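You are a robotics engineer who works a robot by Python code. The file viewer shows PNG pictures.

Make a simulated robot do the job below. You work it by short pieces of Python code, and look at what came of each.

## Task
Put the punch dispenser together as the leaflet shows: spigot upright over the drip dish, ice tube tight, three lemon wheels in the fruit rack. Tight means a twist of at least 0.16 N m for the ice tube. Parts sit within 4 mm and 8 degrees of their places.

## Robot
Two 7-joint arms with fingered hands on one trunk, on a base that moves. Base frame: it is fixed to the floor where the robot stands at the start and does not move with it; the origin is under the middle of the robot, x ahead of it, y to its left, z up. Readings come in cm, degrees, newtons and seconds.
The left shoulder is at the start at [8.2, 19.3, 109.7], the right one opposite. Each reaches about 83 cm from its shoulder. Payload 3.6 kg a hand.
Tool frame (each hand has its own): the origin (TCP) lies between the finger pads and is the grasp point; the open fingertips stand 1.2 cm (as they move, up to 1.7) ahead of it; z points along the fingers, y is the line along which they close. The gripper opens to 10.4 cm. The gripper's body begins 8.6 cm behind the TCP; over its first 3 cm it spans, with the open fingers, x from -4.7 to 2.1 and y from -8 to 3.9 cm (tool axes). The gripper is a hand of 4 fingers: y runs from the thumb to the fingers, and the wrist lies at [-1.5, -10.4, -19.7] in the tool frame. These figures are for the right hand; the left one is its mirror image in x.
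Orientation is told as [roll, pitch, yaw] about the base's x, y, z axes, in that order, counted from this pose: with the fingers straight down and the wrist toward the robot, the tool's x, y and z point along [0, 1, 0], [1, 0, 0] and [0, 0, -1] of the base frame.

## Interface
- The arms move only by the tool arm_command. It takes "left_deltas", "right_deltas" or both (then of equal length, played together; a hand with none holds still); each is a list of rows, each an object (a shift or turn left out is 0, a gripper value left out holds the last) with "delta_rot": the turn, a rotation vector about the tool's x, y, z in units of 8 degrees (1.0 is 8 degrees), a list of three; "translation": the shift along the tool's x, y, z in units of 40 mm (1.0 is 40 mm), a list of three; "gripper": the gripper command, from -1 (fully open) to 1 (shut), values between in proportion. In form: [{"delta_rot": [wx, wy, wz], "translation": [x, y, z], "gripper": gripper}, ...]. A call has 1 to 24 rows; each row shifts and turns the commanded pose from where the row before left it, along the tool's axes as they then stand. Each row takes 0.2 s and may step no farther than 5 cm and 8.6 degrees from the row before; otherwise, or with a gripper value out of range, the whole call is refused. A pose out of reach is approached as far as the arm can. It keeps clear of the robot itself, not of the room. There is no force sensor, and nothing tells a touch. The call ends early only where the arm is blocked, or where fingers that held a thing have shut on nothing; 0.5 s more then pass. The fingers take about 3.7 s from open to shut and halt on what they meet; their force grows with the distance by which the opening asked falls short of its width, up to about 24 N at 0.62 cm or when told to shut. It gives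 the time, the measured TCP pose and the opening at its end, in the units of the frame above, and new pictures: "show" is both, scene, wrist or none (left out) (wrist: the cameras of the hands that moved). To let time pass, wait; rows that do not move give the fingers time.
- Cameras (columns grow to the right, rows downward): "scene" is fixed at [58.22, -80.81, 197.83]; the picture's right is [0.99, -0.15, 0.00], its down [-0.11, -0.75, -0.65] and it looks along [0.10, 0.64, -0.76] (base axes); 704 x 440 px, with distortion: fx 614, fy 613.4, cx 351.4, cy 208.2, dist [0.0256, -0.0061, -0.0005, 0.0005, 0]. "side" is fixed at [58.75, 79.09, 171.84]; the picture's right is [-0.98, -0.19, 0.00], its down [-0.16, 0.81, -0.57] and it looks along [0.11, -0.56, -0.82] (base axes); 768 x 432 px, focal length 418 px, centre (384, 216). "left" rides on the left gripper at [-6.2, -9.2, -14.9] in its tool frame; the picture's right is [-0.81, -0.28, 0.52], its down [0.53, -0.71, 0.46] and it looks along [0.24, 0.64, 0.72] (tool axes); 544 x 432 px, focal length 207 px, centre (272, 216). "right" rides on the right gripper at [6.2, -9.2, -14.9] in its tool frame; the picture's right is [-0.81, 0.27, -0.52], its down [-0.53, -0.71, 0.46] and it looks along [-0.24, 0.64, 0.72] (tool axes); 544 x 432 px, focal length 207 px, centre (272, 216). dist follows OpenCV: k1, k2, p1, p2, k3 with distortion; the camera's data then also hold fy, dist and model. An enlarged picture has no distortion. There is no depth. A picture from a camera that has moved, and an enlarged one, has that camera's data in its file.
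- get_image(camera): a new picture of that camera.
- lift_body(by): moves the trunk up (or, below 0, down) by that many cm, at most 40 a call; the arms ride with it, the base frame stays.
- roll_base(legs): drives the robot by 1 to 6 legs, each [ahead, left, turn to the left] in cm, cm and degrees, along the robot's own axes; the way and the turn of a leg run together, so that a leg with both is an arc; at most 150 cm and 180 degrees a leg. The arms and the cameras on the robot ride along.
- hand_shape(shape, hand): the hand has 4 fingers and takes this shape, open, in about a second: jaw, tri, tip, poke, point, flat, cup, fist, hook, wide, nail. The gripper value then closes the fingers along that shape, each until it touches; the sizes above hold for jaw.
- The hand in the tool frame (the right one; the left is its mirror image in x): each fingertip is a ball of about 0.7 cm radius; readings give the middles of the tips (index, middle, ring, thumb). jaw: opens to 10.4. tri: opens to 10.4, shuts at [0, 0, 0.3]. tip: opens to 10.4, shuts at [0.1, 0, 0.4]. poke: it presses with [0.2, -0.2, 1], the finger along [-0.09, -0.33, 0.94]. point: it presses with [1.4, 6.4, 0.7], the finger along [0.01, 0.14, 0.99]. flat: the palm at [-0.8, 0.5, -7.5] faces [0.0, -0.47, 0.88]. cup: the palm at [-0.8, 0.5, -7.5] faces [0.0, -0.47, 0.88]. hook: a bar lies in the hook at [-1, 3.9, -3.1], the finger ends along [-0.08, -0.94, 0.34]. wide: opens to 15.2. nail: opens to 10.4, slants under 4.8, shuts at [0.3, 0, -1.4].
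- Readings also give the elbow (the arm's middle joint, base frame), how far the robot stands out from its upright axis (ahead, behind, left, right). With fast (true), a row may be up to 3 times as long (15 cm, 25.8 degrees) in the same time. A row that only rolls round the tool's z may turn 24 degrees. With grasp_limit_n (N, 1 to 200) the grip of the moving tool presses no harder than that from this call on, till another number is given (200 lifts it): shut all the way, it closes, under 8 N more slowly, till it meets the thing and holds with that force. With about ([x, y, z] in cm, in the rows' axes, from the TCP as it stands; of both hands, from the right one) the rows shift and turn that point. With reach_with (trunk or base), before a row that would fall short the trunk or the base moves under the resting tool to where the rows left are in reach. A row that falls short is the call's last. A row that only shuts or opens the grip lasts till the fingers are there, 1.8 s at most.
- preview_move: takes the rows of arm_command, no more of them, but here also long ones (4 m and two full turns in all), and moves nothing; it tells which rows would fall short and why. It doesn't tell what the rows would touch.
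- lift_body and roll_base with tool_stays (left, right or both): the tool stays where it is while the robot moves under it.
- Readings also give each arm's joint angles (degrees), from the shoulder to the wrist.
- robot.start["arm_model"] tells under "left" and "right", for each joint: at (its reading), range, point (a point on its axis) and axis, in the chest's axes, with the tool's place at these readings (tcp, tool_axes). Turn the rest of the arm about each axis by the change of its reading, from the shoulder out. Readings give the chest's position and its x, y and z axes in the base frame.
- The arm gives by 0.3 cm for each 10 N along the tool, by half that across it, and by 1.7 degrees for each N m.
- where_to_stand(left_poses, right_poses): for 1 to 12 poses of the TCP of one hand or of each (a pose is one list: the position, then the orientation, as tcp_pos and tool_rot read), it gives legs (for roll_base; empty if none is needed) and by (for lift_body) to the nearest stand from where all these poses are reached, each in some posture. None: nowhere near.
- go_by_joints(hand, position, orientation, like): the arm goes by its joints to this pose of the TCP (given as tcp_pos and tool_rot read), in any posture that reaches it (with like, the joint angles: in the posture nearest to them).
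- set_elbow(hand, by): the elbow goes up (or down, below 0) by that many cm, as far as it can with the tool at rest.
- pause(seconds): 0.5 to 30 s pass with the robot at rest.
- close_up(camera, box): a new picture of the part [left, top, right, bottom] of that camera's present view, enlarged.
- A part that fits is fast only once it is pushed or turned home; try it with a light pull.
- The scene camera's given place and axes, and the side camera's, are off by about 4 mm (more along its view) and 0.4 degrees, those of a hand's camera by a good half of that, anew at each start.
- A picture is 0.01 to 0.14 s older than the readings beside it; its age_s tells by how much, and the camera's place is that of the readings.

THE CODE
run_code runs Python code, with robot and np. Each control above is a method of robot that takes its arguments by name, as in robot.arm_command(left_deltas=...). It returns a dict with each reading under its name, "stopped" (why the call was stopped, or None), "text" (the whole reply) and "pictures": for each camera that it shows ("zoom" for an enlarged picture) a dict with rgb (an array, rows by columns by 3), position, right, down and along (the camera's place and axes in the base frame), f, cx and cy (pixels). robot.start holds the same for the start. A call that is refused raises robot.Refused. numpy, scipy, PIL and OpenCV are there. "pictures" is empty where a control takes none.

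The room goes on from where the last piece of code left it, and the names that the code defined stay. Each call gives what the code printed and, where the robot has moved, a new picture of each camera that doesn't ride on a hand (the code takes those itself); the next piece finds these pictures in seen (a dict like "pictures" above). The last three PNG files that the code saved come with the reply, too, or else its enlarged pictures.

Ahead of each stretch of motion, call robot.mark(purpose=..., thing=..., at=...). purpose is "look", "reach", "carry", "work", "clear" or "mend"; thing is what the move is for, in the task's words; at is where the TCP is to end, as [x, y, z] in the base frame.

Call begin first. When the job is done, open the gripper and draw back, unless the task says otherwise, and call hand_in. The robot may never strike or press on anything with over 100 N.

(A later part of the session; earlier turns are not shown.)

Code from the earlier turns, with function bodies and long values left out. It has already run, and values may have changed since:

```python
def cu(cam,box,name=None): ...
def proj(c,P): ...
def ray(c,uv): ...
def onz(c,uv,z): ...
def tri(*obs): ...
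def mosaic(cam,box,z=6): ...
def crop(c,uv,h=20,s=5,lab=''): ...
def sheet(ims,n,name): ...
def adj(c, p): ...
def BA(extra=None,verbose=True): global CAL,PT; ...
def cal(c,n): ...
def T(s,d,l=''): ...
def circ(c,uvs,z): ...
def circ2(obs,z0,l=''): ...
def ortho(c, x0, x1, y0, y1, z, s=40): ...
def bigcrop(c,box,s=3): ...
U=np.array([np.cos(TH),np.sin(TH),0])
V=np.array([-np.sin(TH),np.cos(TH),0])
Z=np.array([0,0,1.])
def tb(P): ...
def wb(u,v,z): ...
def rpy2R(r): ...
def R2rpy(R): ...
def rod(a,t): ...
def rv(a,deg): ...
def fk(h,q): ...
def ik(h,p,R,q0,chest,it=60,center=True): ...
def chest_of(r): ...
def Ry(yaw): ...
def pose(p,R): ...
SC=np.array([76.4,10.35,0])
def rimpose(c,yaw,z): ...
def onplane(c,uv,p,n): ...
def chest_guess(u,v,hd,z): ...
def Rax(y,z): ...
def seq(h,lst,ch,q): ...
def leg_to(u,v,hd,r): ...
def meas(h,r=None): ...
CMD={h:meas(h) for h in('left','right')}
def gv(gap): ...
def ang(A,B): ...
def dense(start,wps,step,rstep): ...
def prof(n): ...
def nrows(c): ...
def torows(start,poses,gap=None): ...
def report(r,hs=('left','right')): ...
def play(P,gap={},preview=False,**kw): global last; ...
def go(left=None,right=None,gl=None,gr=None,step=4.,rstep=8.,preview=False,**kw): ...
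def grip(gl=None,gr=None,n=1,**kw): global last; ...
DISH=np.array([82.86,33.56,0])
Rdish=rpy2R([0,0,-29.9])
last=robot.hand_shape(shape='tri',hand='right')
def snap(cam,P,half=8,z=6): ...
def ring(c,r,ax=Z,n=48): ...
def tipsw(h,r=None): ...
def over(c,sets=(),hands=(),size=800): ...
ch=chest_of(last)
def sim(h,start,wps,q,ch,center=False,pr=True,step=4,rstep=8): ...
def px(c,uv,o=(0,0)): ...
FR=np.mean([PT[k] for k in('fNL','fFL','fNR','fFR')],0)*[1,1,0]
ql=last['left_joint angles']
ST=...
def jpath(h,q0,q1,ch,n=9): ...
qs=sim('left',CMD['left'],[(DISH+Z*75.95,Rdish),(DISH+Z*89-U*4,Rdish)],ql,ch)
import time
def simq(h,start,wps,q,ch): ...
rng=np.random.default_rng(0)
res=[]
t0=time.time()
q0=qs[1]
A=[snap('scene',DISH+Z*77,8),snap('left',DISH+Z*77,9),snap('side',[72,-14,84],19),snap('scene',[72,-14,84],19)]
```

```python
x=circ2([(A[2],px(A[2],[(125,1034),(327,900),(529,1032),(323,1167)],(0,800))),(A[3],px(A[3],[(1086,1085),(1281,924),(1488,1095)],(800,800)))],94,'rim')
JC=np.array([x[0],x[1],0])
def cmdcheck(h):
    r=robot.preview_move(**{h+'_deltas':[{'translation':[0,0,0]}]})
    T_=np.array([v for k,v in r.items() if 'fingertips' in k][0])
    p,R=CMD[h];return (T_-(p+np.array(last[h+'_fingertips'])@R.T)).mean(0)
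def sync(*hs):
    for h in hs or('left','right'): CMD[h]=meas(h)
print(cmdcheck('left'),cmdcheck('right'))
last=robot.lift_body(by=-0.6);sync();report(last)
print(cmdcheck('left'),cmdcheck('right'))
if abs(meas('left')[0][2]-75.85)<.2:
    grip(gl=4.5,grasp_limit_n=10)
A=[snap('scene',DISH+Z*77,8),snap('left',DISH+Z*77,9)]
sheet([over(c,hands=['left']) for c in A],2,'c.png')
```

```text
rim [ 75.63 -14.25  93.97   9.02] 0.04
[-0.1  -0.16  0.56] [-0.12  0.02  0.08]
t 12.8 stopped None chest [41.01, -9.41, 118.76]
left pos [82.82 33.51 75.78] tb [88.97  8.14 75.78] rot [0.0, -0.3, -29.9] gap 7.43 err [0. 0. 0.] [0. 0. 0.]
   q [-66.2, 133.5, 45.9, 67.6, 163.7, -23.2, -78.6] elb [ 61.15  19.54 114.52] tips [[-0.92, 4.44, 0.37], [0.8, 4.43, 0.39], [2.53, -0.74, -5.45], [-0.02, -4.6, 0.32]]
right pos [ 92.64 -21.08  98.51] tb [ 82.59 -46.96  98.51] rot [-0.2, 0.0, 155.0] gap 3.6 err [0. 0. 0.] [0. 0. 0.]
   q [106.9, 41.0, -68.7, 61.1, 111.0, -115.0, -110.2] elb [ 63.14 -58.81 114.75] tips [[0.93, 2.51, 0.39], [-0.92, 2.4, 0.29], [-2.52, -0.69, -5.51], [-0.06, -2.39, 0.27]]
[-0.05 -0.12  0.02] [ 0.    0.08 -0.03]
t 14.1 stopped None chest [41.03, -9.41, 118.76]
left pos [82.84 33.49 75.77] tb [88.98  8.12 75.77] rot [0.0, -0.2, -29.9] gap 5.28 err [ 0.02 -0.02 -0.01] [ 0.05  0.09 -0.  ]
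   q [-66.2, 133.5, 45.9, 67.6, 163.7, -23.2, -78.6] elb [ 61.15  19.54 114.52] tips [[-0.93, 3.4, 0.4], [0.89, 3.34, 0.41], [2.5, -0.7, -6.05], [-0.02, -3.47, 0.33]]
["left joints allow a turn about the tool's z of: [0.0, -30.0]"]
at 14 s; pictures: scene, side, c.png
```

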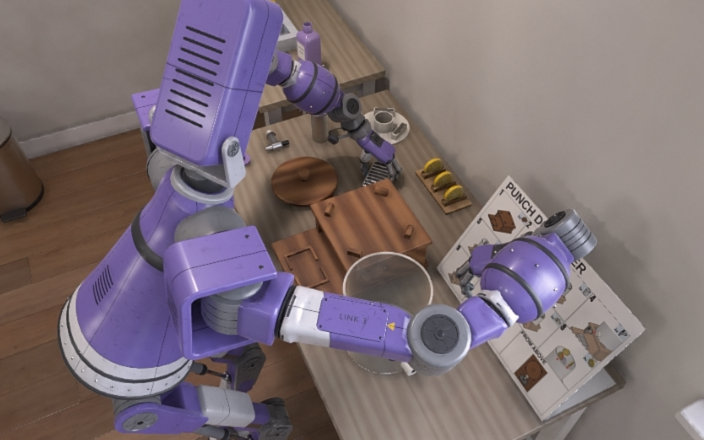

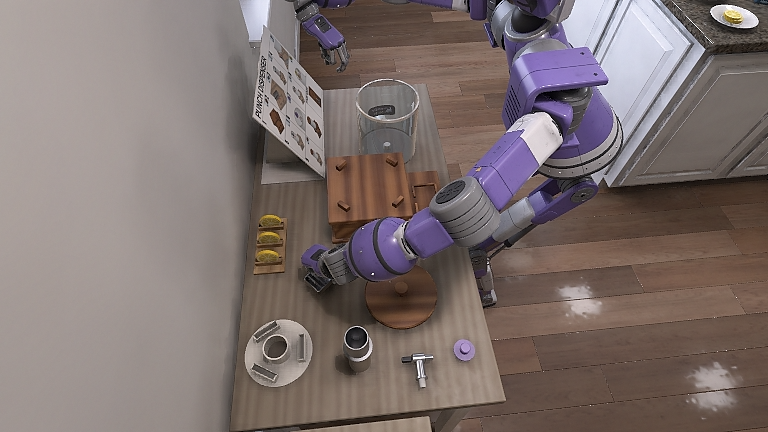

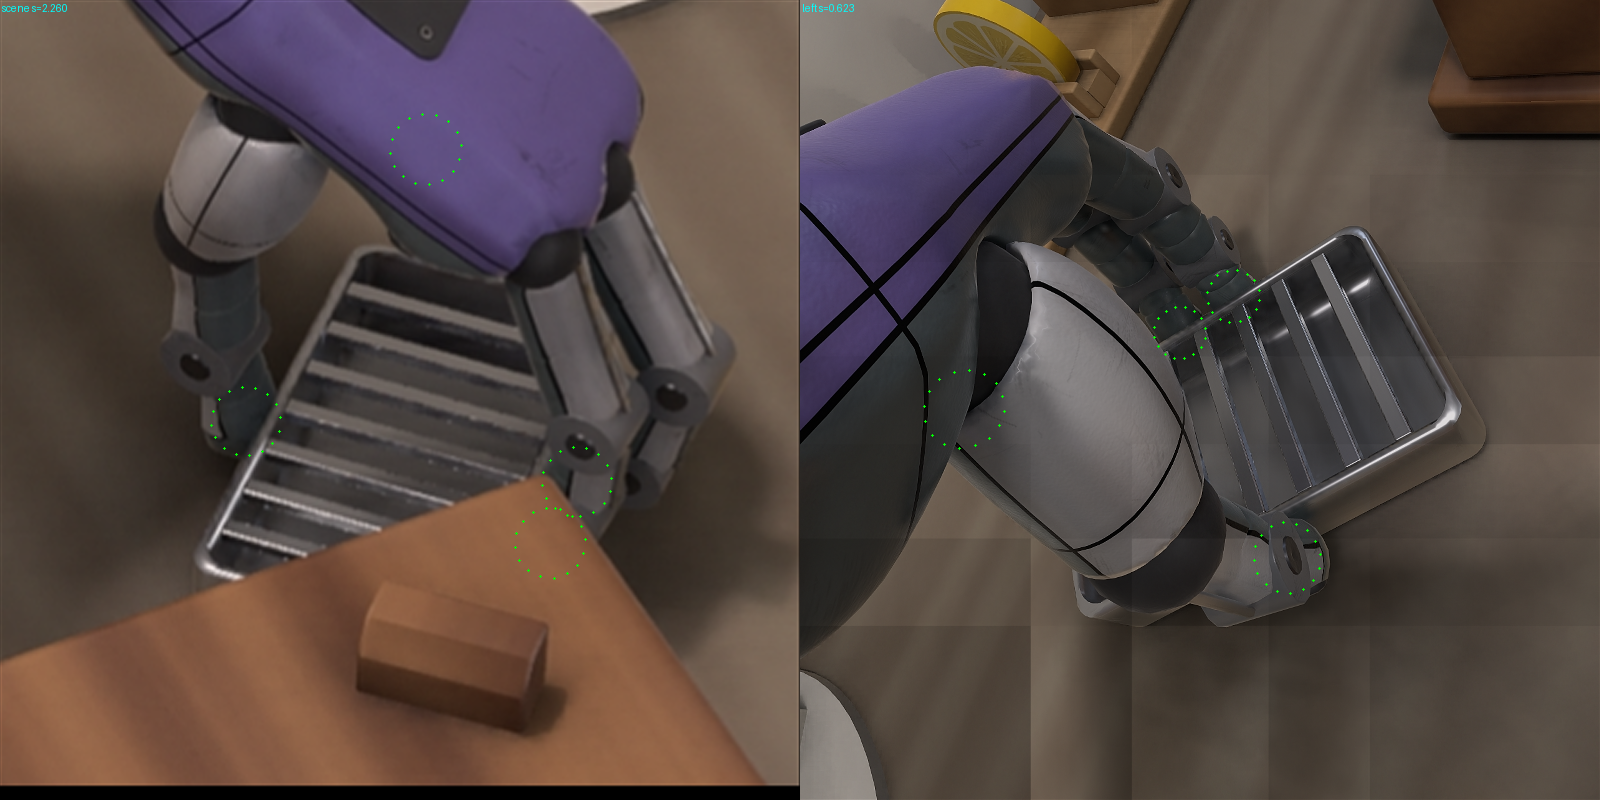

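```python
pg,Rg=meas('left');dish_t=Rg.T@(DISH+Z*76.1-pg);dish_R=Rg.T@Rdish;print(dish_t)
ch=chest_of(last);ql=last['left_joint angles']
def chest_at(dz,du=0,dv=0,r=None):
    cp,cR=chest_of(r or last);return cp+Z*dz-U*.19*dz+U*du+V*dv,cR@rv([0,1,0],-.71*dz)
for z in(77.2,79,81):
    for dz in(0,4,8): print(z,dz,ik('left',FR+Z*z,Ry(0),[0,25,-40,135,-20,-70,40],chest_at(dz),center=True))
res=[]
for i in range(500):
    x=rng.uniform([60,6,81,-75,-15,-15],[76,20,92,-30,5,15])
    wps=[(DISH+Z*81-U*3,Rdish),(wb(*x[:3]),rv(U,x[4])@rv(V,x[5])@Ry(x[3]))]
    q,w,m=simq('left',CMD['left'],wps,ql,ch)
    res.append((q[1],w,m,x,q))
res.sort(key=lambda r:r[0])
for r in res[:15]: print(round(r[1],2),round(r[2]),r[3],np.round(r[4]))
```

```text
[ 0.07 -0.02 -0.33]
77.2 0 (array([  2.53,  21.87, -37.11, 142.18, -23.32, -81.57,  40.33]), np.float64(1.8926478109324173e-07), np.float64(1.8243636124066995))
77.2 4 (array([  2.06,  25.3 , -39.25, 134.12, -22.91, -75.28,  47.29]), np.float64(1.933049425696117e-05), np.float64(9.875947715263663))
77.2 8 (array([  1.71,  26.66, -41.31, 125.54, -23.29, -69.06,  52.75]), np.float64(5.780288005884988e-05), np.float64(18.456558660203385))
79 0 (array([  2.3 ,  19.54, -36.12, 144.  , -23.33, -84.7 ,  36.62]), np.float64(0.9606527029233344), np.float64(0.0))
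79 4 (array([  1.79,  24.19, -38.37, 137.46, -22.45, -78.33,  44.58]), np.float64(7.572728630103191e-06), np.float64(6.541612763049557))
79 8 (array([  1.36,  26.38, -40.56, 129.12, -22.55, -72.02,  50.58]), np.float64(4.055244505878244e-05), np.float64(14.881314868154334))
81 0 (array([  1.91,  16.22, -34.91, 144.  , -23.71, -88.16,  31.79]), np.float64(3.4669856717559555), np.float64(0.0))
81 4 (array([  1.55,  22.39, -37.28, 141.03, -22.12, -81.8 ,  41.13]), np.float64(5.478332645131831e-07), np.float64(2.9736034786627954))
81 8 (array([  1.03,  25.68, -39.63, 132.95, -21.83, -75.38,  47.95]), np.float64(2.2964193713712523e-05), np.float64(11.046317579456826))
0.06 26 [ 61.01  15.11  90.32 -67.36 -11.8  -14.99] [-23.  48.  52. 118. 115. -73. -80.]
0.01 34 [ 60.46  18.4   84.14 -52.47 -13.07 -10.72] [-32.  52.  45. 108. 120. -59. -82.]
0.01 21 [ 60.3    9.8   84.62 -62.93 -11.22  -6.57] [-31.  56.  39. 123. 110. -55. -72.]
0.01 26 [ 60.5   11.31  90.54 -68.95 -14.89  -0.54] [-18.  57.  44. 118. 115. -78. -67.]
1.11 35 [ 67.34  18.17  89.83 -54.63 -10.62 -14.1 ] [-17.  57.  44. 109. 113. -64. -70.]
0.01 39 [ 65.39  19.71  87.92 -60.1  -10.   -14.61] [-21.  57.  45. 105. 117. -66. -82.]
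0.01 28 [ 64.5   12.97  86.38 -67.85 -10.42 -14.52] [-25.  59.  39. 116. 115. -57. -83.]
0.01 37 [ 63.17  19.23  85.07 -69.38  -4.17  -8.79] [-22.  61.  41. 107. 112. -69. -85.]
0.01 35 [ 65.21  17.65  82.76 -51.78  -8.24 -13.72] [-31.  61.  37. 108. 121. -45. -83.]
0.01 33 [ 61.42  16.2   85.89 -71.28  -5.31  -1.63] [-21.  61.  40. 111. 110. -73. -77.]
0.01 31 [ 66.46  14.74  87.94 -67.46  -8.08 -12.51] [-19.  62.  39. 113. 113. -62. -78.]
0.0 36 [ 61.5   16.72  82.43 -60.77  -8.87  -4.35] [-30.  62.  38. 108. 117. -58. -81.]
0.01 33 [ 67.41  15.58  84.9  -39.41 -14.86 -10.05] [-29.  63.  37. 111. 119. -40. -62.]
0.01 36 [ 65.36  15.05  89.53 -68.64 -13.31  -7.87] [-18.  64.  40. 108. 120. -69. -78.]
0.01 41 [ 62.45  18.3   86.78 -60.77 -13.4    1.95] [-19.  64.  39. 102. 119. -74. -73.]
at 14 s; pictures: none, as the robot has not moved
```

```python
W1=[(DISH+Z*81-U*3,Rdish),(wb(63,12,83.5),rv(U,-9)@rv(V,-7)@Ry(-56))]
q=sim('left',CMD['left'],W1,ql,ch)[-1];print()
ch2=chest_at(8)
W2=[(wb(57.5,1,82),Ry(-20)),(FR+Z*79.3,Ry(0))]
q=sim('left',W1[-1],W2,q,ch2)[-1];print()
YL=-42
W3=[(wb(59,-12,88),Ry(-25)),(wb(63,-18,97),Ry(-50)),rimpose(JC,YL,97),rimpose(JC,YL,92)]
q=sim('left',W2[-1],W3,q,ch2)[-1];print()
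q=sim('left',W3[-1],[rimpose(JC,YL-5,97),rimpose(JC+U*4,YL-25,106),rimpose((JC+SC)/2+U*2,YL-60,107),rimpose(SC,YL-96,106),rimpose(SC,YL-96,102.5)],q,ch2)[-1];print()
YR=YL+180
q=sim('right',CMD['right'],[rimpose(JC,YR,97),rimpose(JC,YR,92),rimpose(JC,YR-5,97),rimpose(JC+U*4,YR-25,106),rimpose((JC+SC)/2+U*2,YR-60,107),rimpose(SC,YR-96,106),rimpose(SC,YR-96,102.5)],last['right_joint angles'],ch2)[-1]
```

```text
[-61 132  43  73 162 -22 -76] e 0.0 m 2 tcp [88.  8. 78.] elb [ 61.  20. 116.] wr [82. 17. 97.]
[-51 128  35  82 159 -20 -72] e 0.0 m 5 tcp [86.  8. 81.] elb [ 59.  22. 120.] wr [ 80.  17. 100.]
[-46 121  32  92 156 -18 -74] e 0.0 m 8 tcp [83.  8. 82.] elb [ 56.  24. 121.] wr [ 77.  18. 101.]
[-41 114  29  99 153 -17 -76] e 0.0 m 11 tcp [79.  9. 83.] elb [ 52.  26. 121.] wr [ 73.  19. 101.]
[-34 106  22 105 148 -18 -77] e 0.0 m 16 tcp [76. 10. 83.] elb [ 48.  28. 120.] wr [ 69.  20. 101.]
[-18  97   9 110 137 -21 -74] e 0.0 m 27 tcp [72. 10. 83.] elb [ 44.  29. 119.] wr [ 65.  21. 101.]
[ 19  99 -34 115 156 -20 -95] e 0.0 m 8 tcp [68. 11. 83.] elb [ 41.  29. 121.] wr [ 62.  23. 101.]
[  46  102  -64  117  164  -22 -108] e 0.0 m 0 tcp [65. 12. 83.] elb [ 39.  29. 122.] wr [ 58.  24. 101.]
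[  59  103  -78  119  164  -23 -111] e 0.0 m 0 tcp [63. 12. 84.] elb [ 37.  29. 122.] wr [ 56.  24. 101.]

[  66   91  -99  110  164  -16 -125] e 3.9 m 0 tcp [62. 11. 83.] elb [ 38.  30. 124.] wr [ 55.  23. 101.]
[ 116   94 -147  117  164   -5 -114] e 2.4 m 0 tcp [61. 10. 83.] elb [ 37.  30. 124.] wr [ 54.  20. 102.]
[ 109   92 -147  124  150    8  -94] e 0.0 m 0 tcp [60.  7. 83.] elb [ 38.  30. 124.] wr [ 51.  16. 102.]
[ 105   87 -147  129  153   23  -91] e 0.0 m 0 tcp [59.  5. 83.] elb [ 40.  29. 123.] wr [ 50.  13. 102.]
[ 100   79 -147  134  155   39  -84] e 0.0 m 0 tcp [58.  3. 82.] elb [ 44.  29. 122.] wr [ 49.   9. 102.]
[  94   69 -145  137  158   56  -77] e 0.0 m 2 tcp [57. -0. 82.] elb [ 48.  27. 120.] wr [ 48.   5. 102.]
[  87   58 -139  137  162   70  -70] e 0.0 m 2 tcp [57. -4. 81.] elb [ 53.  24. 117.] wr [ 47.   0. 101.]
[  79   50 -130  136  164   80  -69] e 1.7 m 0 tcp [58. -7. 80.] elb [ 54.  21. 113.] wr [ 48.  -4. 100.]
[  62   46 -109  132  164   85  -77] e 2.9 m 0 tcp [ 59. -10.  80.] elb [ 52.  19. 108.] wr [48. -9. 99.]
[ 49  44 -94 130 164  87 -86] e 2.0 m 0 tcp [ 59. -12.  79.] elb [ 48.  18. 104.] wr [ 49. -11.  99.]

[ 44  46 -87 133 164  84 -94] e 1.8 m 0 tcp [ 59. -12.  81.] elb [ 46.  19. 104.] wr [ 49. -10. 100.]
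[  41   49  -81  139  164   81 -105] e 3.4 m 0 tcp [ 59. -12.  83.] elb [ 45.  20. 105.] wr [ 49.  -8. 103.]
[  42   53  -78  144  164   79 -113] e 6.3 m 0 tcp [ 59. -12.  86.] elb [ 45.  22. 107.] wr [ 49.  -7. 106.]
[  46   57  -76  144  164   78 -121] e 11.7 m 0 tcp [ 59. -12.  89.] elb [ 46.  23. 109.] wr [ 52.  -5. 107.]
[  45   56  -64  144  164   84 -134] e 21.0 m 0 tcp [ 60. -13.  92.] elb [ 46.  23. 109.] wr [ 55.  -5. 110.]
[  21   26  -28  144  164  103 -172] e 22.4 m 0 tcp [ 62. -15.  95.] elb [39. 11. 97.] wr [ 56.  -7. 113.]
[  19   12  -25  144  164  106 -172] e 20.2 m 0 tcp [ 63. -18.  97.] elb [38.  4. 95.] wr [ 57.  -9. 114.]
[  22    6  -31  144  164  107 -172] e 16.0 m 0 tcp [ 63. -21.  97.] elb [40. -0. 95.] wr [ 56. -12. 116.]
[  24    0  -38  143  164  107 -172] e 11.9 m 0 tcp [ 62. -25.  97.] elb [41. -3. 95.] wr [ 55. -16. 117.]
[  25   -6  -45  137  164  106 -172] e 7.3 m 0 tcp [ 62. -29.  97.] elb [41. -7. 95.] wr [ 55. -20. 117.]
[  22   -3  -47  134  164   99 -172] e 6.1 m 0 tcp [ 62. -30.  94.] elb [39. -5. 95.] wr [ 55. -21. 114.]
[  21   -1  -47  132  164   94 -172] e 6.2 m 0 tcp [ 62. -30.  92.] elb [38. -4. 95.] wr [ 55. -21. 112.]

[  23   -2  -46  134  164   99 -172] e 7.3 m 0 tcp [ 62. -29.  94.] elb [40. -5. 95.] wr [ 55. -21. 114.]
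[  27   -5  -43  138  164  107 -172] e 10.4 m 0 tcp [ 62. -29.  98.] elb [42. -6. 95.] wr [ 56. -19. 117.]
[  32   -9  -37  139  164  113 -172] e 14.8 m 0 tcp [ 64. -29. 101.] elb [45. -8. 96.] wr [ 57. -18. 121.]
[  37  -12  -29  139  164  115 -172] e 20.0 m 0 tcp [ 66. -28. 104.] elb [ 48. -10.  98.] wr [ 59. -15. 124.]
[  42  -13  -19  140  164  115 -172] e 26.8 m 0 tcp [ 69. -27. 106.] elb [50. -9. 99.] wr [ 61. -12. 125.]
[  41   -9  -11  144  164  115 -172] e 33.8 m 0 tcp [ 70. -26. 106.] elb [50. -7. 98.] wr [ 60.  -7. 125.]
[  40   -5   -3  144  164  115 -172] e 40.0 m 0 tcp [ 72. -23. 107.] elb [50. -5. 98.] wr [ 61.  -4. 124.]
[  38    0    4  144  164  115 -172] e 46.4 m 0 tcp [ 73. -20. 107.] elb [49. -1. 97.] wr [ 61.   0. 123.]
[  36    5   11  144  164  115 -172] e 52.4 m 0 tcp [ 75. -17. 107.] elb [47.  2. 97.] wr [ 60.   3. 122.]
[  33   10   15  144  164  115 -172] e 57.5 m 0 tcp [ 76. -15. 107.] elb [46.  5. 97.] wr [ 60.   6. 122.]
[  29   15   18  144  164  115 -172] e 62.3 m 0 tcp [ 78. -12. 107.] elb [44.  8. 97.] wr [ 59.   8. 122.]
[   7   40   24  144  164   98 -172] e 68.5 m 0 tcp [ 80. -10. 107.] elb [ 34.  19. 103.] wr [ 56.  11. 119.]
[ -66   11  147  144  164  -47 -118] e 61.5 m 0 tcp [ 82.  -8. 107.] elb [  7.   6. 127.] wr [ 29.  12. 144.]
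[ -66  147   89   65  127  -97 -100] e 2.2 m 0 tcp [ 83.  -6. 106.] elb [ 65.  13. 127.] wr [ 91.   0. 128.]
[ -66  147   82   62  130  -96 -107] e 1.9 m 0 tcp [ 83.  -6. 104.] elb [ 65.  13. 127.] wr [ 91.   2. 124.]
[ -66  147   78   61  132  -93 -109] e 2.3 m 0 tcp [ 83.  -6. 102.] elb [ 65.  13. 127.] wr [ 91.   2. 123.]

[  94   40  -72   61  109 -107 -115] e 0.0 m 8 tcp [ 81. -46.  98.] elb [ 62. -58. 119.] wr [ 90. -52. 118.]
[  91   45  -71   75  110 -102 -107] e 0.0 m 13 tcp [ 78. -44.  98.] elb [ 60. -60. 119.] wr [ 87. -49. 118.]
[  88   48  -71   85  111  -98 -101] e 0.0 m 17 tcp [ 75. -41.  97.] elb [ 58. -61. 118.] wr [ 84. -47. 117.]
[  85   46  -73   82  108  -95 -104] e 0.0 m 20 tcp [ 75. -41.  93.] elb [ 58. -61. 116.] wr [ 84. -47. 113.]
[  85   48  -72   85  109  -94 -101] e 0.0 m 21 tcp [ 75. -42.  94.] elb [ 58. -62. 117.] wr [ 83. -48. 114.]
[ 88  52 -70  89 112 -94 -94] e 0.0 m 21 tcp [ 74. -42.  98.] elb [ 57. -63. 118.] wr [ 82. -49. 118.]
[ 91  54 -67  90 115 -95 -87] e 0.0 m 20 tcp [ 75. -43. 102.] elb [ 56. -64. 120.] wr [ 82. -51. 122.]
[ 93  56 -66  91 117 -94 -80] e 0.0 m 21 tcp [ 76. -44. 105.] elb [ 56. -65. 121.] wr [ 82. -52. 125.]
[ 93  59 -65  94 117 -90 -73] e 0.0 m 25 tcp [ 76. -43. 106.] elb [ 55. -65. 121.] wr [ 80. -53. 126.]
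[ 93  60 -65 100 116 -83 -63] e 0.0 m 32 tcp [ 75. -41. 107.] elb [ 54. -66. 122.] wr [ 78. -51. 126.]
[ 93  61 -66 107 112 -76 -50] e 0.0 m 37 tcp [ 74. -38. 107.] elb [ 54. -66. 122.] wr [ 76. -49. 127.]
[ 94  61 -67 115 106 -69 -35] e 0.0 m 29 tcp [ 73. -35. 107.] elb [ 54. -66. 122.] wr [ 74. -46. 127.]
[ 95  59 -69 121  98 -65 -19] e 0.0 m 23 tcp [ 72. -32. 107.] elb [ 55. -66. 122.] wr [ 71. -43. 127.]
[ 97  55 -71 126  87 -63  -1] e 0.0 m 18 tcp [ 72. -29. 107.] elb [ 56. -64. 122.] wr [ 69. -39. 127.]
[ 98  49 -73 130  76 -65  18] e 0.0 m 14 tcp [ 71. -25. 107.] elb [ 59. -62. 122.] wr [ 67. -35. 127.]
[ 99  41 -76 131  66 -70  36] e 0.0 m 13 tcp [ 70. -21. 107.] elb [ 62. -59. 121.] wr [ 65. -30. 126.]
[ 99  35 -77 132  58 -76  50] e 0.0 m 12 tcp [ 70. -19. 106.] elb [ 64. -56. 121.] wr [ 64. -27. 126.]
[ 97  33 -80 133  52 -79  56] e 0.0 m 11 tcp [ 70. -18. 104.] elb [ 64. -55. 120.] wr [ 63. -26. 124.]
[ 95  33 -82 132  49 -77  56] e 0.0 m 12 tcp [ 70. -18. 102.] elb [ 63. -55. 118.] wr [ 63. -26. 122.]
at 14 s; pictures: none, as the robot has not moved
```

```python
for a,b,y,pp in[(-13,-12,-56,(62,14,85)),(-15,-10,-46,(62,13,85)),(-18,-8,-40,(62,12,85)),(-15,-12,-35,(62,12,85))]:
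  for k in(0,.6):
    W1=[(DISH+Z*81-U*3,rv(U,a*k)@rv(V,b*k)@Rdish),(wb(*pp),rv(U,a)@rv(V,b)@Ry(y))]
    q,w,m=simq('left',CMD['left'],W1,ql,ch);s=str((a,b,y,k))+str(np.round(q))+' %.1f'%w
    for f in(.25,.5,.75,1): q=ik('left',*W1[-1],q,chest_at(8*f),center=False)[0]
    q,w,m=simq('left',W1[-1],W2,q,ch2);s+=str(np.round(q))+' %.1f'%w
    q,w,m=simq('left',W2[-1],W3,q,ch2);s+=str(np.round(q))+' %.1f'%w
    print(s)
```

```text
(-13, -12, -56, 0)[-31.  53.  42. 116. 117. -54. -78.] 0.0[-16.  -6. -16. 130. -20. -57.  10.] 0.0[  3.  10. -17. 144.  12. -93.  -9.] 4.2
(-13, -12, -56, 0.6)[-49.  63.  48. 116. 132. -42. -89.] 0.0[-66. 120.  17. 138. 154.  60. -64.] 6.2[-66. 147.  38. 144. 164. 101. -50.] 26.1
(-15, -10, -46, 0)[-31.  51.  42. 119. 113. -50. -66.] 1.0[-16.  -7. -16. 130. -20. -57.   9.] 0.0[  3.   9. -17. 144.  12. -93. -10.] 4.2
(-15, -10, -46, 0.6)[-48.  61.  46. 119. 128. -37. -77.] 0.1[-66. 121.  17. 138. 154.  61. -63.] 6.6[-66. 147.  37. 144. 164. 101. -50.] 26.0
(-18, -8, -40, 0)[  81.  105.  -98.  119.  164.  -21. -106.] 4.5[ 126.  103. -147.  115.  164.  -14. -109.] 8.7[ 128.   77. -147.  144.  155.   61.  -83.] 35.1
(-18, -8, -40, 0.6)[-52.  63.  47. 120. 132. -32. -72.] 0.2[-66. 117.  17. 137. 153.  56. -67.] 4.9[-66. 147.  38. 144. 164. 101. -51.] 26.3
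(-15, -12, -35, 0)[ 102.  113. -120.  125.  164.  -16. -102.] 3.1[ 127.  108. -147.  119.  164.   -7. -110.] 9.7[ 131.   78. -147.  144.  156.   68.  -85.] 38.7
(-15, -12, -35, 0.6)[-47.  56.  44. 125. 117. -29. -61.] 0.1[-66. 120.  17. 137. 154.  59. -64.] 6.0[-66. 147.  38. 144. 164. 101. -50.] 26.1
at 14 s; pictures: none, as the robot has not moved
```

```python
robot.mark(purpose='carry',thing='drip dish',at=[60.3,5.5,77.3])
W1=[(DISH+Z*81-U*3,Rdish),(wb(62,14,85),rv(U,-13)@rv(V,-12)@Ry(-56))]
go(left=W1,right=[rimpose(JC,YR,97.5)])
last=robot.lift_body(by=8,tool_stays='both');report(last)
ch=chest_of(last);ql=last['left_joint angles']
q=sim('left',CMD['left'],W2,ql,ch)[-1]
go(left=W2,preview=True)
```

```text
t 16.4 stopped None chest [40.98, -9.49, 118.84]
left pos [55.4  30.74 85.3 ] tb [61.92 13.42 85.3 ] rot [2.9, -17.2, -38.2] gap 5.23 err [ 0.09 -0.58  0.3 ] [ 0.43 -0.03  0.13]
   q [-37.8, 57.3, 43.8, 117.6, 120.9, -47.9, -80.3] elb [ 25.48  25.72 109.59] tips [[-0.93, 3.4, 0.4], [0.89, 3.34, 0.41], [2.47, -0.54, -6.56], [-0.02, -3.46, 0.29]]
right pos [ 83.65 -17.87  97.36] tb [ 74.91 -41.28  97.36] rot [-0.2, 0.0, 155.0] gap 3.6 err [ 0.05  0.13 -0.14] [ 0.18 -0.08  0.2 ]
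   q [106.2, 51.8, -75.6, 91.9, 120.6, -100.2, -94.0] elb [ 59.14 -62.81 114.34] tips [[0.93, 2.51, 0.39], [-0.92, 2.4, 0.29], [-2.52, -0.69, -5.51], [-0.06, -2.39, 0.27]]
["left joints allow a turn about the tool's z of: [200.0, -30.0]", "right joints allow a turn about the tool's z of: [230.0, -100.0]"]
t 18.3 stopped None chest [37.97, -10.32, 127.35]
left pos [55.41 30.77 85.3 ] tb [61.94 13.44 85.3 ] rot [2.7, -17.0, -38.2] gap 5.23 err [ 0.1  -0.55  0.3 ] [0.4  0.25 0.07]
   q [-25.4, 59.8, 14.8, 101.9, 121.3, -43.8, -90.4] elb [ 27.27  25.78 113.66] tips [[-0.93, 3.4, 0.4], [0.89, 3.34, 0.41], [2.47, -0.54, -6.56], [-0.02, -3.46, 0.29]]
right pos [ 83.61 -17.88  97.33] tb [ 74.87 -41.28  97.33] rot [-0.1, -0.1, 155.0] gap 3.6 err [ 0.01  0.12 -0.17] [0.13 0.05 0.2 ]
   q [91.0, 45.7, -83.1, 79.2, 115.9, -93.7, -105.8] elb [ 58.2  -60.18 120.99] tips [[0.93, 2.51, 0.39], [-0.92, 2.4, 0.29], [-2.52, -0.69, -5.51], [-0.06, -2.39, 0.27]]
[-28  60  15 105 119 -39 -86] e 0.0 m 38 tcp [62. 13. 85.] elb [ 27.  26. 114.] wr [ 53.  26. 101.]
[-35  65  13 113 112 -24 -72] e 0.0 m 31 tcp [61. 11. 84.] elb [ 27.  27. 117.] wr [ 51.  22. 101.]
[-50  88   8 120 112   7 -55] e 0.0 m 16 tcp [60.  8. 84.] elb [ 36.  30. 124.] wr [ 50.  18. 101.]
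[-60 103   8 126 133  28 -63] e 0.0 m 6 tcp [59.  6. 83.] elb [ 44.  29. 126.] wr [ 49.  14. 102.]
[-66 118   9 131 144  46 -59] e 1.0 m 0 tcp [58.  3. 82.] elb [ 51.  26. 126.] wr [ 49.   9. 102.]
[-66 139   6 134 153  65 -44] e 5.2 m 0 tcp [57.  0. 82.] elb [ 59.  19. 127.] wr [ 50.   5. 103.]
[-66 147  11 136 163  77 -38] e 10.3 m 0 tcp [57. -3. 81.] elb [ 62.  15. 127.] wr [ 51.   1. 104.]
[-66 147  21 138 164  85 -40] e 17.7 m 0 tcp [58. -7. 80.] elb [ 62.  14. 127.] wr [ 53.  -3. 106.]
[-66 147  30 141 164  95 -41] e 25.6 m 0 tcp [ 59. -10.  80.] elb [ 62.  14. 128.] wr [ 53.  -6. 109.]
[-66 147  34 142 164 102 -42] e 29.7 m 0 tcp [ 59. -12.  79.] elb [ 63.  14. 128.] wr [ 53.  -7. 110.]
10 rows: left hand would fall short: row 9 (row 9: the arm would meet the robot's body; short by 2.3 cm and 3.0 degrees; another posture of the arm reaches the last pose; with reach_with the robot looks for a place from which the rows are in reach)
left fingertips at the last pose, as now bent (base frame): [[63.9, 5.2, 79.0], [63.4, 6.9, 79.0], [59.2, 7.3, 86.0], [57.0, 4.0, 79.2]]
at 18 s; pictures: scene, side
```

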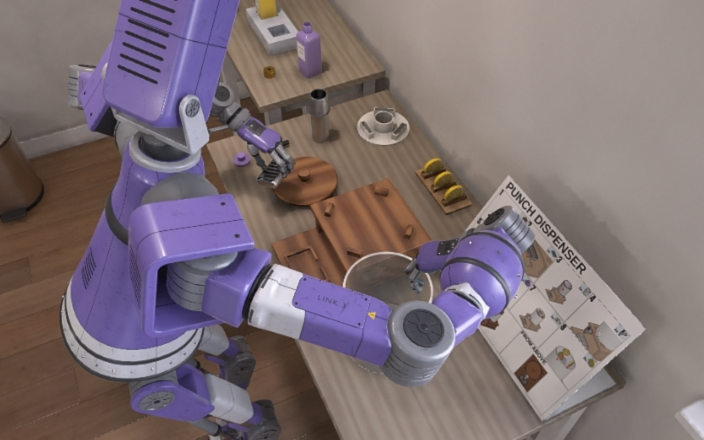

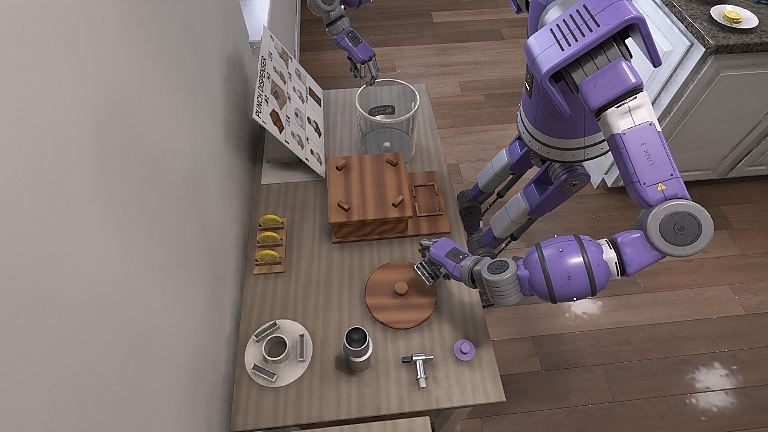

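```python
print(cmdcheck('left'),cmdcheck('right'));sync();print(cmdcheck('left'),cmdcheck('right'))
def elbow_sim(h,q,by,ch):
    q=np.array(q,float);t,R,P,_=fk(h,q);p=ch[0]+ch[1]@t;Rw=ch[1]@R
    ez=lambda q:(ch[1]@fk(h,q)[2][3])[2]
    z0=ez(q)
    for i in range(300):
        t,Rt,P,A=fk(h,q);n=np.linalg.svd(np.vstack([np.cross(A,t-P).T,20*A.T]))[2][-1]
        if (ez(q+n)-ez(q-n))*by<0: n=-n
        q=ik(h,p,Rw,q+n*1.5,ch,it=3,center=False)[0]
        if (ez(q)-z0)/by>=1: break
    return q
for by in(-3,-5,-7,-9,-12,-15):
    q=elbow_sim('left',ql,by,ch);s=str(by)+str(np.round(q))
    q,w,m=simq('left',CMD['left'],W2,q,ch);s+=str(np.round(q))+' %.1f'%w
    q,w,m=simq('left',W2[-1],W3,q,ch);s+=str(np.round(q))+' %.1f'%w
    print(s)
for y,a in[(-56,-13),(-50,-13),(-45,-10),(-35,-10)]:
    W2b=[(wb(57,0,82.5),rv(U,a)@rv(V,-8)@Ry(y)),(wb(57.5,-9,80),Ry(-15)),(FR+Z*79,Ry(0))]
    q,w,m=simq('left',CMD['left'],W2b,ql,ch);print(y,a,np.round(q),w);go(left=W2b,preview=True)
```

```text
[ 0.1  -0.53  0.22] [-0.06  0.02 -0.12]
[-0.01  0.04 -0.08] [-0.07 -0.09  0.05]
-3[-21.  52.  19. 102. 111. -51. -85.][-17.  -6. -15. 127. -20. -58.  10.] 0.0[ 17.  -2. -44. 128.  -3. -92.   1.] 1.6
-5[-18.  47.  21. 102. 106. -57. -83.][-18. -10. -13. 127. -19. -57.   5.] 0.0[ 14.  -5. -42. 128.  -5. -92.  -3.] 1.6
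-7[-16.  43.  24. 102. 101. -62. -82.][-19. -14. -11. 127. -18. -55.  -0.] 0.0[ 12.  -8. -40. 128.  -6. -92.  -7.] 1.6
-9[-13.  37.  27. 102.  96. -68. -80.][-20. -20.  -8. 127. -16. -53.  -7.] 0.0[  9. -12. -38. 128.  -9. -91. -12.] 1.6
-12[ -7.  29.  32. 102.  89. -78. -80.][-21. -23.  -5. 127. -15. -52. -13.] 0.9[  6. -15. -37. 128. -10. -90. -16.] 1.6
-15[  0.  20.  39. 102.  80. -90. -81.][-21. -23.  -5. 127. -15. -52. -13.] 1.7[  6. -15. -37. 128. -10. -90. -16.] 1.6
-56 -13 [-18. -10. -13. 126. -19. -56.   6.] 0.019742225606283557
12 rows: left hand would fall short: row 10 (row 10: the arm would meet the robot's body; short by 0.4 cm and 2.0 degrees; another posture of the arm reaches the last pose; with reach_with the robot looks for a place from which the rows are in reach)
left fingertips at the last pose, as now bent (base frame): [[63.8, 5.7, 78.6], [63.3, 7.4, 78.6], [59.1, 7.8, 85.5], [56.9, 4.5, 78.7]]
-50 -13 [-18. -11. -13. 126. -19. -56.   5.] 0.08270070118376506
12 rows: left hand would fall short: row 10 (row 10: the arm would meet the robot's body; short by 0.5 cm and 2.0 degrees; another posture of the arm reaches the last pose; with reach_with the robot looks for a place from which the rows are in reach)
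left fingertips at the last pose, as now bent (base frame): [[63.8, 5.7, 78.6], [63.3, 7.4, 78.6], [59.1, 7.8, 85.5], [56.9, 4.5, 78.7]]
-45 -10 [  22.   40.  -67.  126.  164.   79. -105.] 1.6376542020235378
11 rows: left hand would fall short: row 9 (row 9: the arm would meet the robot's body; short by 0.6 cm and 2.0 degrees; another posture of the arm reaches the last pose; with reach_with the robot looks for a place from which the rows are in reach)
left fingertips at the last pose, as now bent (base frame): [[63.8, 5.7, 78.6], [63.3, 7.4, 78.6], [59.1, 7.8, 85.5], [56.9, 4.5, 78.7]]
-35 -10 [  15.   37.  -59.  126.  163.   77. -111.] 1.9148021876267587
10 rows: left hand would fall short: row 8 (row 8: joint 5 at its end (1 is at the shoulder); short by 1.9 cm and 6.0 degrees; another posture of the arm reaches the last pose; with reach_with the robot looks for a place from which the rows are in reach)
left fingertips at the last pose, as now bent (base frame): [[63.8, 5.7, 78.6], [63.3, 7.4, 78.6], [59.1, 7.8, 85.5], [56.9, 4.5, 78.7]]
at 18 s; pictures: scene, side
```

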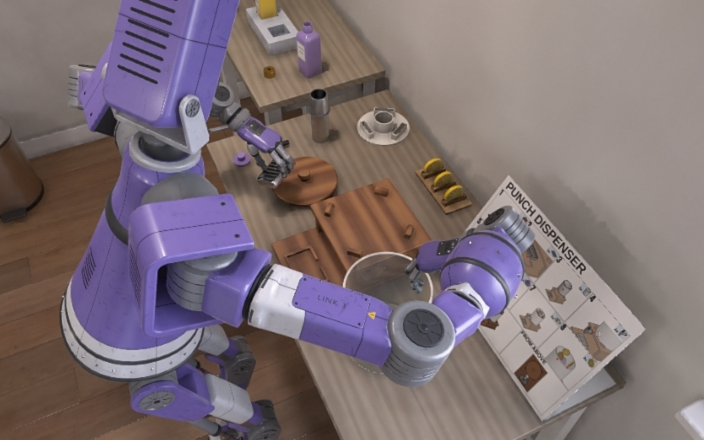

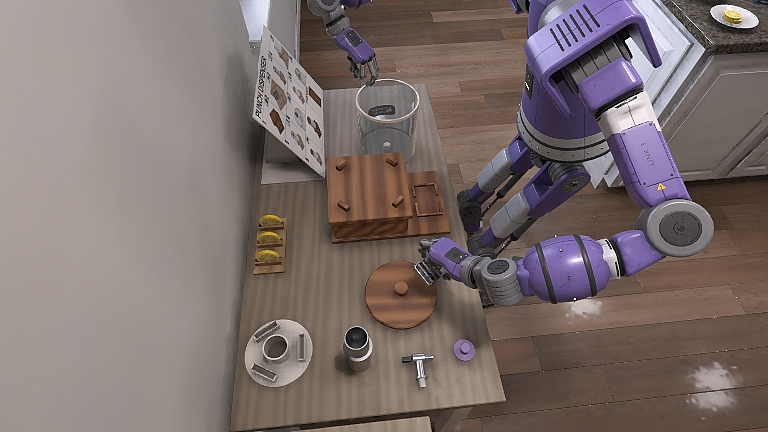

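```python
res=[]
for i in range(500):
    x=rng.uniform([55,-2,81,-65,-20,-15, 56,-10,80,-25,-8,-8],[60,8,86,-25,10,15, 58,-5,82,10,8,8])
    wps=[(wb(*x[:3]),rv(U,x[4])@rv(V,x[5])@Ry(x[3])),(wb(*x[6:9]),rv(U,x[10])@rv(V,x[11])@Ry(x[9])),(FR+Z*79,Ry(0))]
    q,w,m=simq('left',CMD['left'],wps,ql,ch)
    if w<.5 and q[5]<0: res.append((q[1],w,m,x,q,wps))
res.sort(key=lambda r:-r[0]);print(len(res))
for r in res[:8]: print(round(r[1],2),round(r[2]),np.round(r[3]),np.round(r[4]))
W2b=[(wb(57.5,2,82.5),rv(U,-11)@rv(V,-6)@Ry(-50)),(wb(57.5,-7,80.5),Ry(-12))]
qs=sim('left',CMD['left'],W2b,ql,ch);go(left=W2b,preview=True)
for by in(2,4,6):
    q=elbow_sim('left',qs[-1],by,ch);print(np.round(q),simq('left',W2b[-1],W2[-1:],q,ch))
```

```text
254
0.02 18 [ 56.   6.  85. -33.  -5.  11.  56.  -6.  80.   9.  -3.   8.] [ -1.  25. -39. 126. -21. -71.  49.]
0.03 18 [ 58.   5.  85. -27.   6.  12.  56.  -7.  82.   2.   1.   8.] [ -1.  25. -39. 126. -21. -71.  49.]
0.01 18 [ 60.   3.  86. -36. -18.  13.  58.  -8.  80.   4.   3.   2.] [ -4.  22. -36. 126. -21. -70.  46.]
0.0 18 [ 57.  -2.  85. -49. -19.  15.  56.  -6.  82. -12.   5.   7.] [ -4.  22. -36. 126. -21. -69.  45.]
0.01 18 [ 59.   1.  84. -57.  -4.  14.  57.  -9.  82. -11.   6.   4.] [ -4.  22. -36. 126. -21. -69.  45.]
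0.01 18 [ 56.   3.  86. -32.   9.  15.  58.  -7.  81. -20.   4.   6.] [ -5.  21. -35. 126. -21. -69.  43.]
0.01 18 [ 59.  -1.  84. -48.  -2.  10.  57. -10.  81.  -9.   3.   5.] [ -5.  21. -35. 126. -21. -69.  43.]
0.24 18 [ 58.   5.  83. -28.   6.  14.  56. -10.  81. -13.   3.  -3.] [ -5.  20. -34. 126. -21. -69.  43.]
[-28  60  14 106 119 -40 -88] e 0.0 m 38 tcp [61. 12. 85.] elb [ 27.  26. 114.] wr [ 53.  25. 101.]
[-30  61  10 111 115 -32 -81] e 0.0 m 33 tcp [60.  9. 84.] elb [ 27.  26. 115.] wr [ 52.  22. 100.]
[-30  65   3 116 108 -23 -73] e 0.0 m 28 tcp [59.  5. 83.] elb [ 28.  27. 116.] wr [ 51.  18. 100.]
[-21  73 -15 121  92 -10 -51] e 0.0 m 23 tcp [58.  2. 83.] elb [ 32.  28. 117.] wr [50. 14. 99.]
[-25  58  -6 125  55 -23 -20] e 0.0 m 19 tcp [57. -0. 82.] elb [ 26.  25. 112.] wr [ 48.  11. 100.]
[-24  43  -4 129  40 -35 -12] e 0.0 m 15 tcp [57. -2. 82.] elb [ 23.  20. 108.] wr [ 47.   7. 100.]
[-23  32  -5 132  27 -44  -7] e 0.0 m 12 tcp [57. -4. 81.] elb [ 20.  15. 105.] wr [ 47.   4. 100.]
[-22  22  -7 133  16 -51  -3] e 0.0 m 11 tcp [57. -5. 81.] elb [ 19.  10. 102.] wr [ 47.   1. 100.]
[-21  13  -8 133   6 -56   0] e 0.0 m 11 tcp [57. -7. 81.] elb [ 19.   5. 101.] wr [ 47.  -2. 100.]
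[-20  10  -9 133   1 -59   2] e 0.0 m 11 tcp [57. -7. 80.] elb [ 19.   3. 100.] wr [ 48.  -3. 100.]
10 rows: every row is in reach
left fingertips at the last pose, as now bent (base frame): [[60.5, 9.3, 80.1], [60.4, 11.1, 80.1], [56.4, 12.4, 87.0], [53.6, 9.6, 80.2]]
[-11.  35. -27. 133.  -6. -60.  35.] (array([ -7.09,  17.5 , -31.71, 126.8 , -21.27, -67.86,  39.12]), np.float64(0.003843716678471748), np.float64(17.20224856830525))
[ -1.  46. -40. 133.  -9. -62.  51.] (array([  2.36,  28.76, -43.85, 126.79, -19.9 , -73.24,  54.22]), np.float64(0.0035043985651887874), np.float64(17.205129682798642))
[ 12.  54. -56. 133. -11. -64.  64.] (array([ 13.58,  36.58, -57.16, 126.79, -17.64, -77.46,  67.04]), np.float64(0.0026042896200679793), np.float64(17.208322475982655))
at 18 s; pictures: scene, side
```

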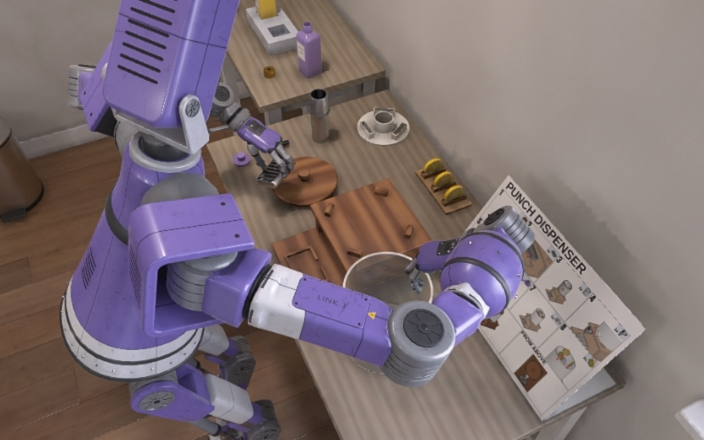

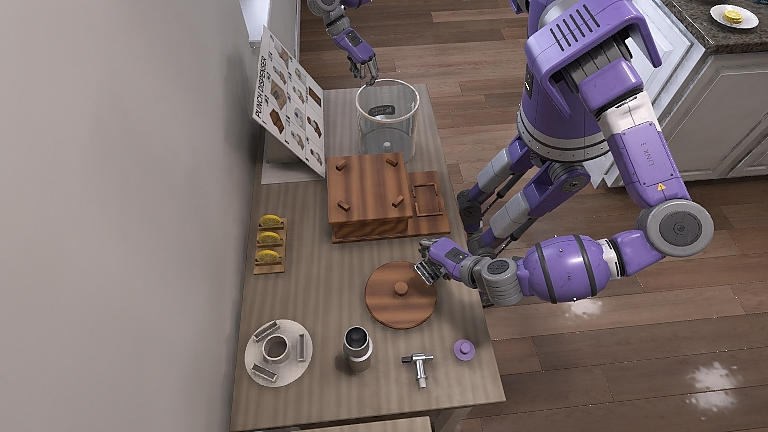

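```python
Rp=Ry(0.1);pp=FR-Rp@(dish_t*[1,1,0])
W2=[(wb(57,5,85),rv(U,-3)@rv(V,12)@Ry(-32)),(wb(57,-7,81),rv(V,6)@Ry(-3)),(pp-U*.2+Z*79,Rp)]
if go(left=W2,preview=True): go(left=W2)
print(cmdcheck('left'))
def rect(c,R,a,b,n=8):
    t=np.linspace(-1,1,n);P=[(a*s,b*k) for s in t for k in(-1,1)]+[(a*k,b*s) for s in t for k in(-1,1)]
    return np.array([c+R[:,0]*x+R[:,1]*y for x,y in P])
p,R=meas('left')
A=[snap('scene',FR+Z*79,10),snap('side',FR+Z*79,10),snap('left',FR+Z*77,11,4)]
sheet([over(c,[ST,rect(p+R@dish_t,R@dish_R,4.8,2.8)],size=660) for c in A],3,'c.png')
```

```text
11 rows: every row is in reach
left fingertips at the last pose, as now bent (base frame): [[63.6, 5.6, 78.6], [63.1, 7.3, 78.6], [58.9, 7.7, 85.5], [56.8, 4.4, 78.7]]
t 21.3 stopped None chest [37.96, -10.31, 127.37]
left pos [60.11  5.55 79.11] tb [ 59.15 -12.06  79.11] rot [-0.2, -0.1, 16.9] gap 5.23 err [-0.01  0.15  0.11] [-0.16 -0.15 -0.  ]
   q [-6.4, 19.0, -32.9, 126.2, -21.2, -67.5, 41.4] elb [25.65  7.05 98.39] tips [[-0.91, 3.26, 0.36], [0.89, 3.34, 0.41], [2.47, -0.43, -6.48], [0.08, -3.45, 0.29]]
["left joints allow a turn about the tool's z of: [310.0, 0.0]"]
[-0.01  0.05 -0.01]
at 21 s; pictures: scene, side, c.png
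```

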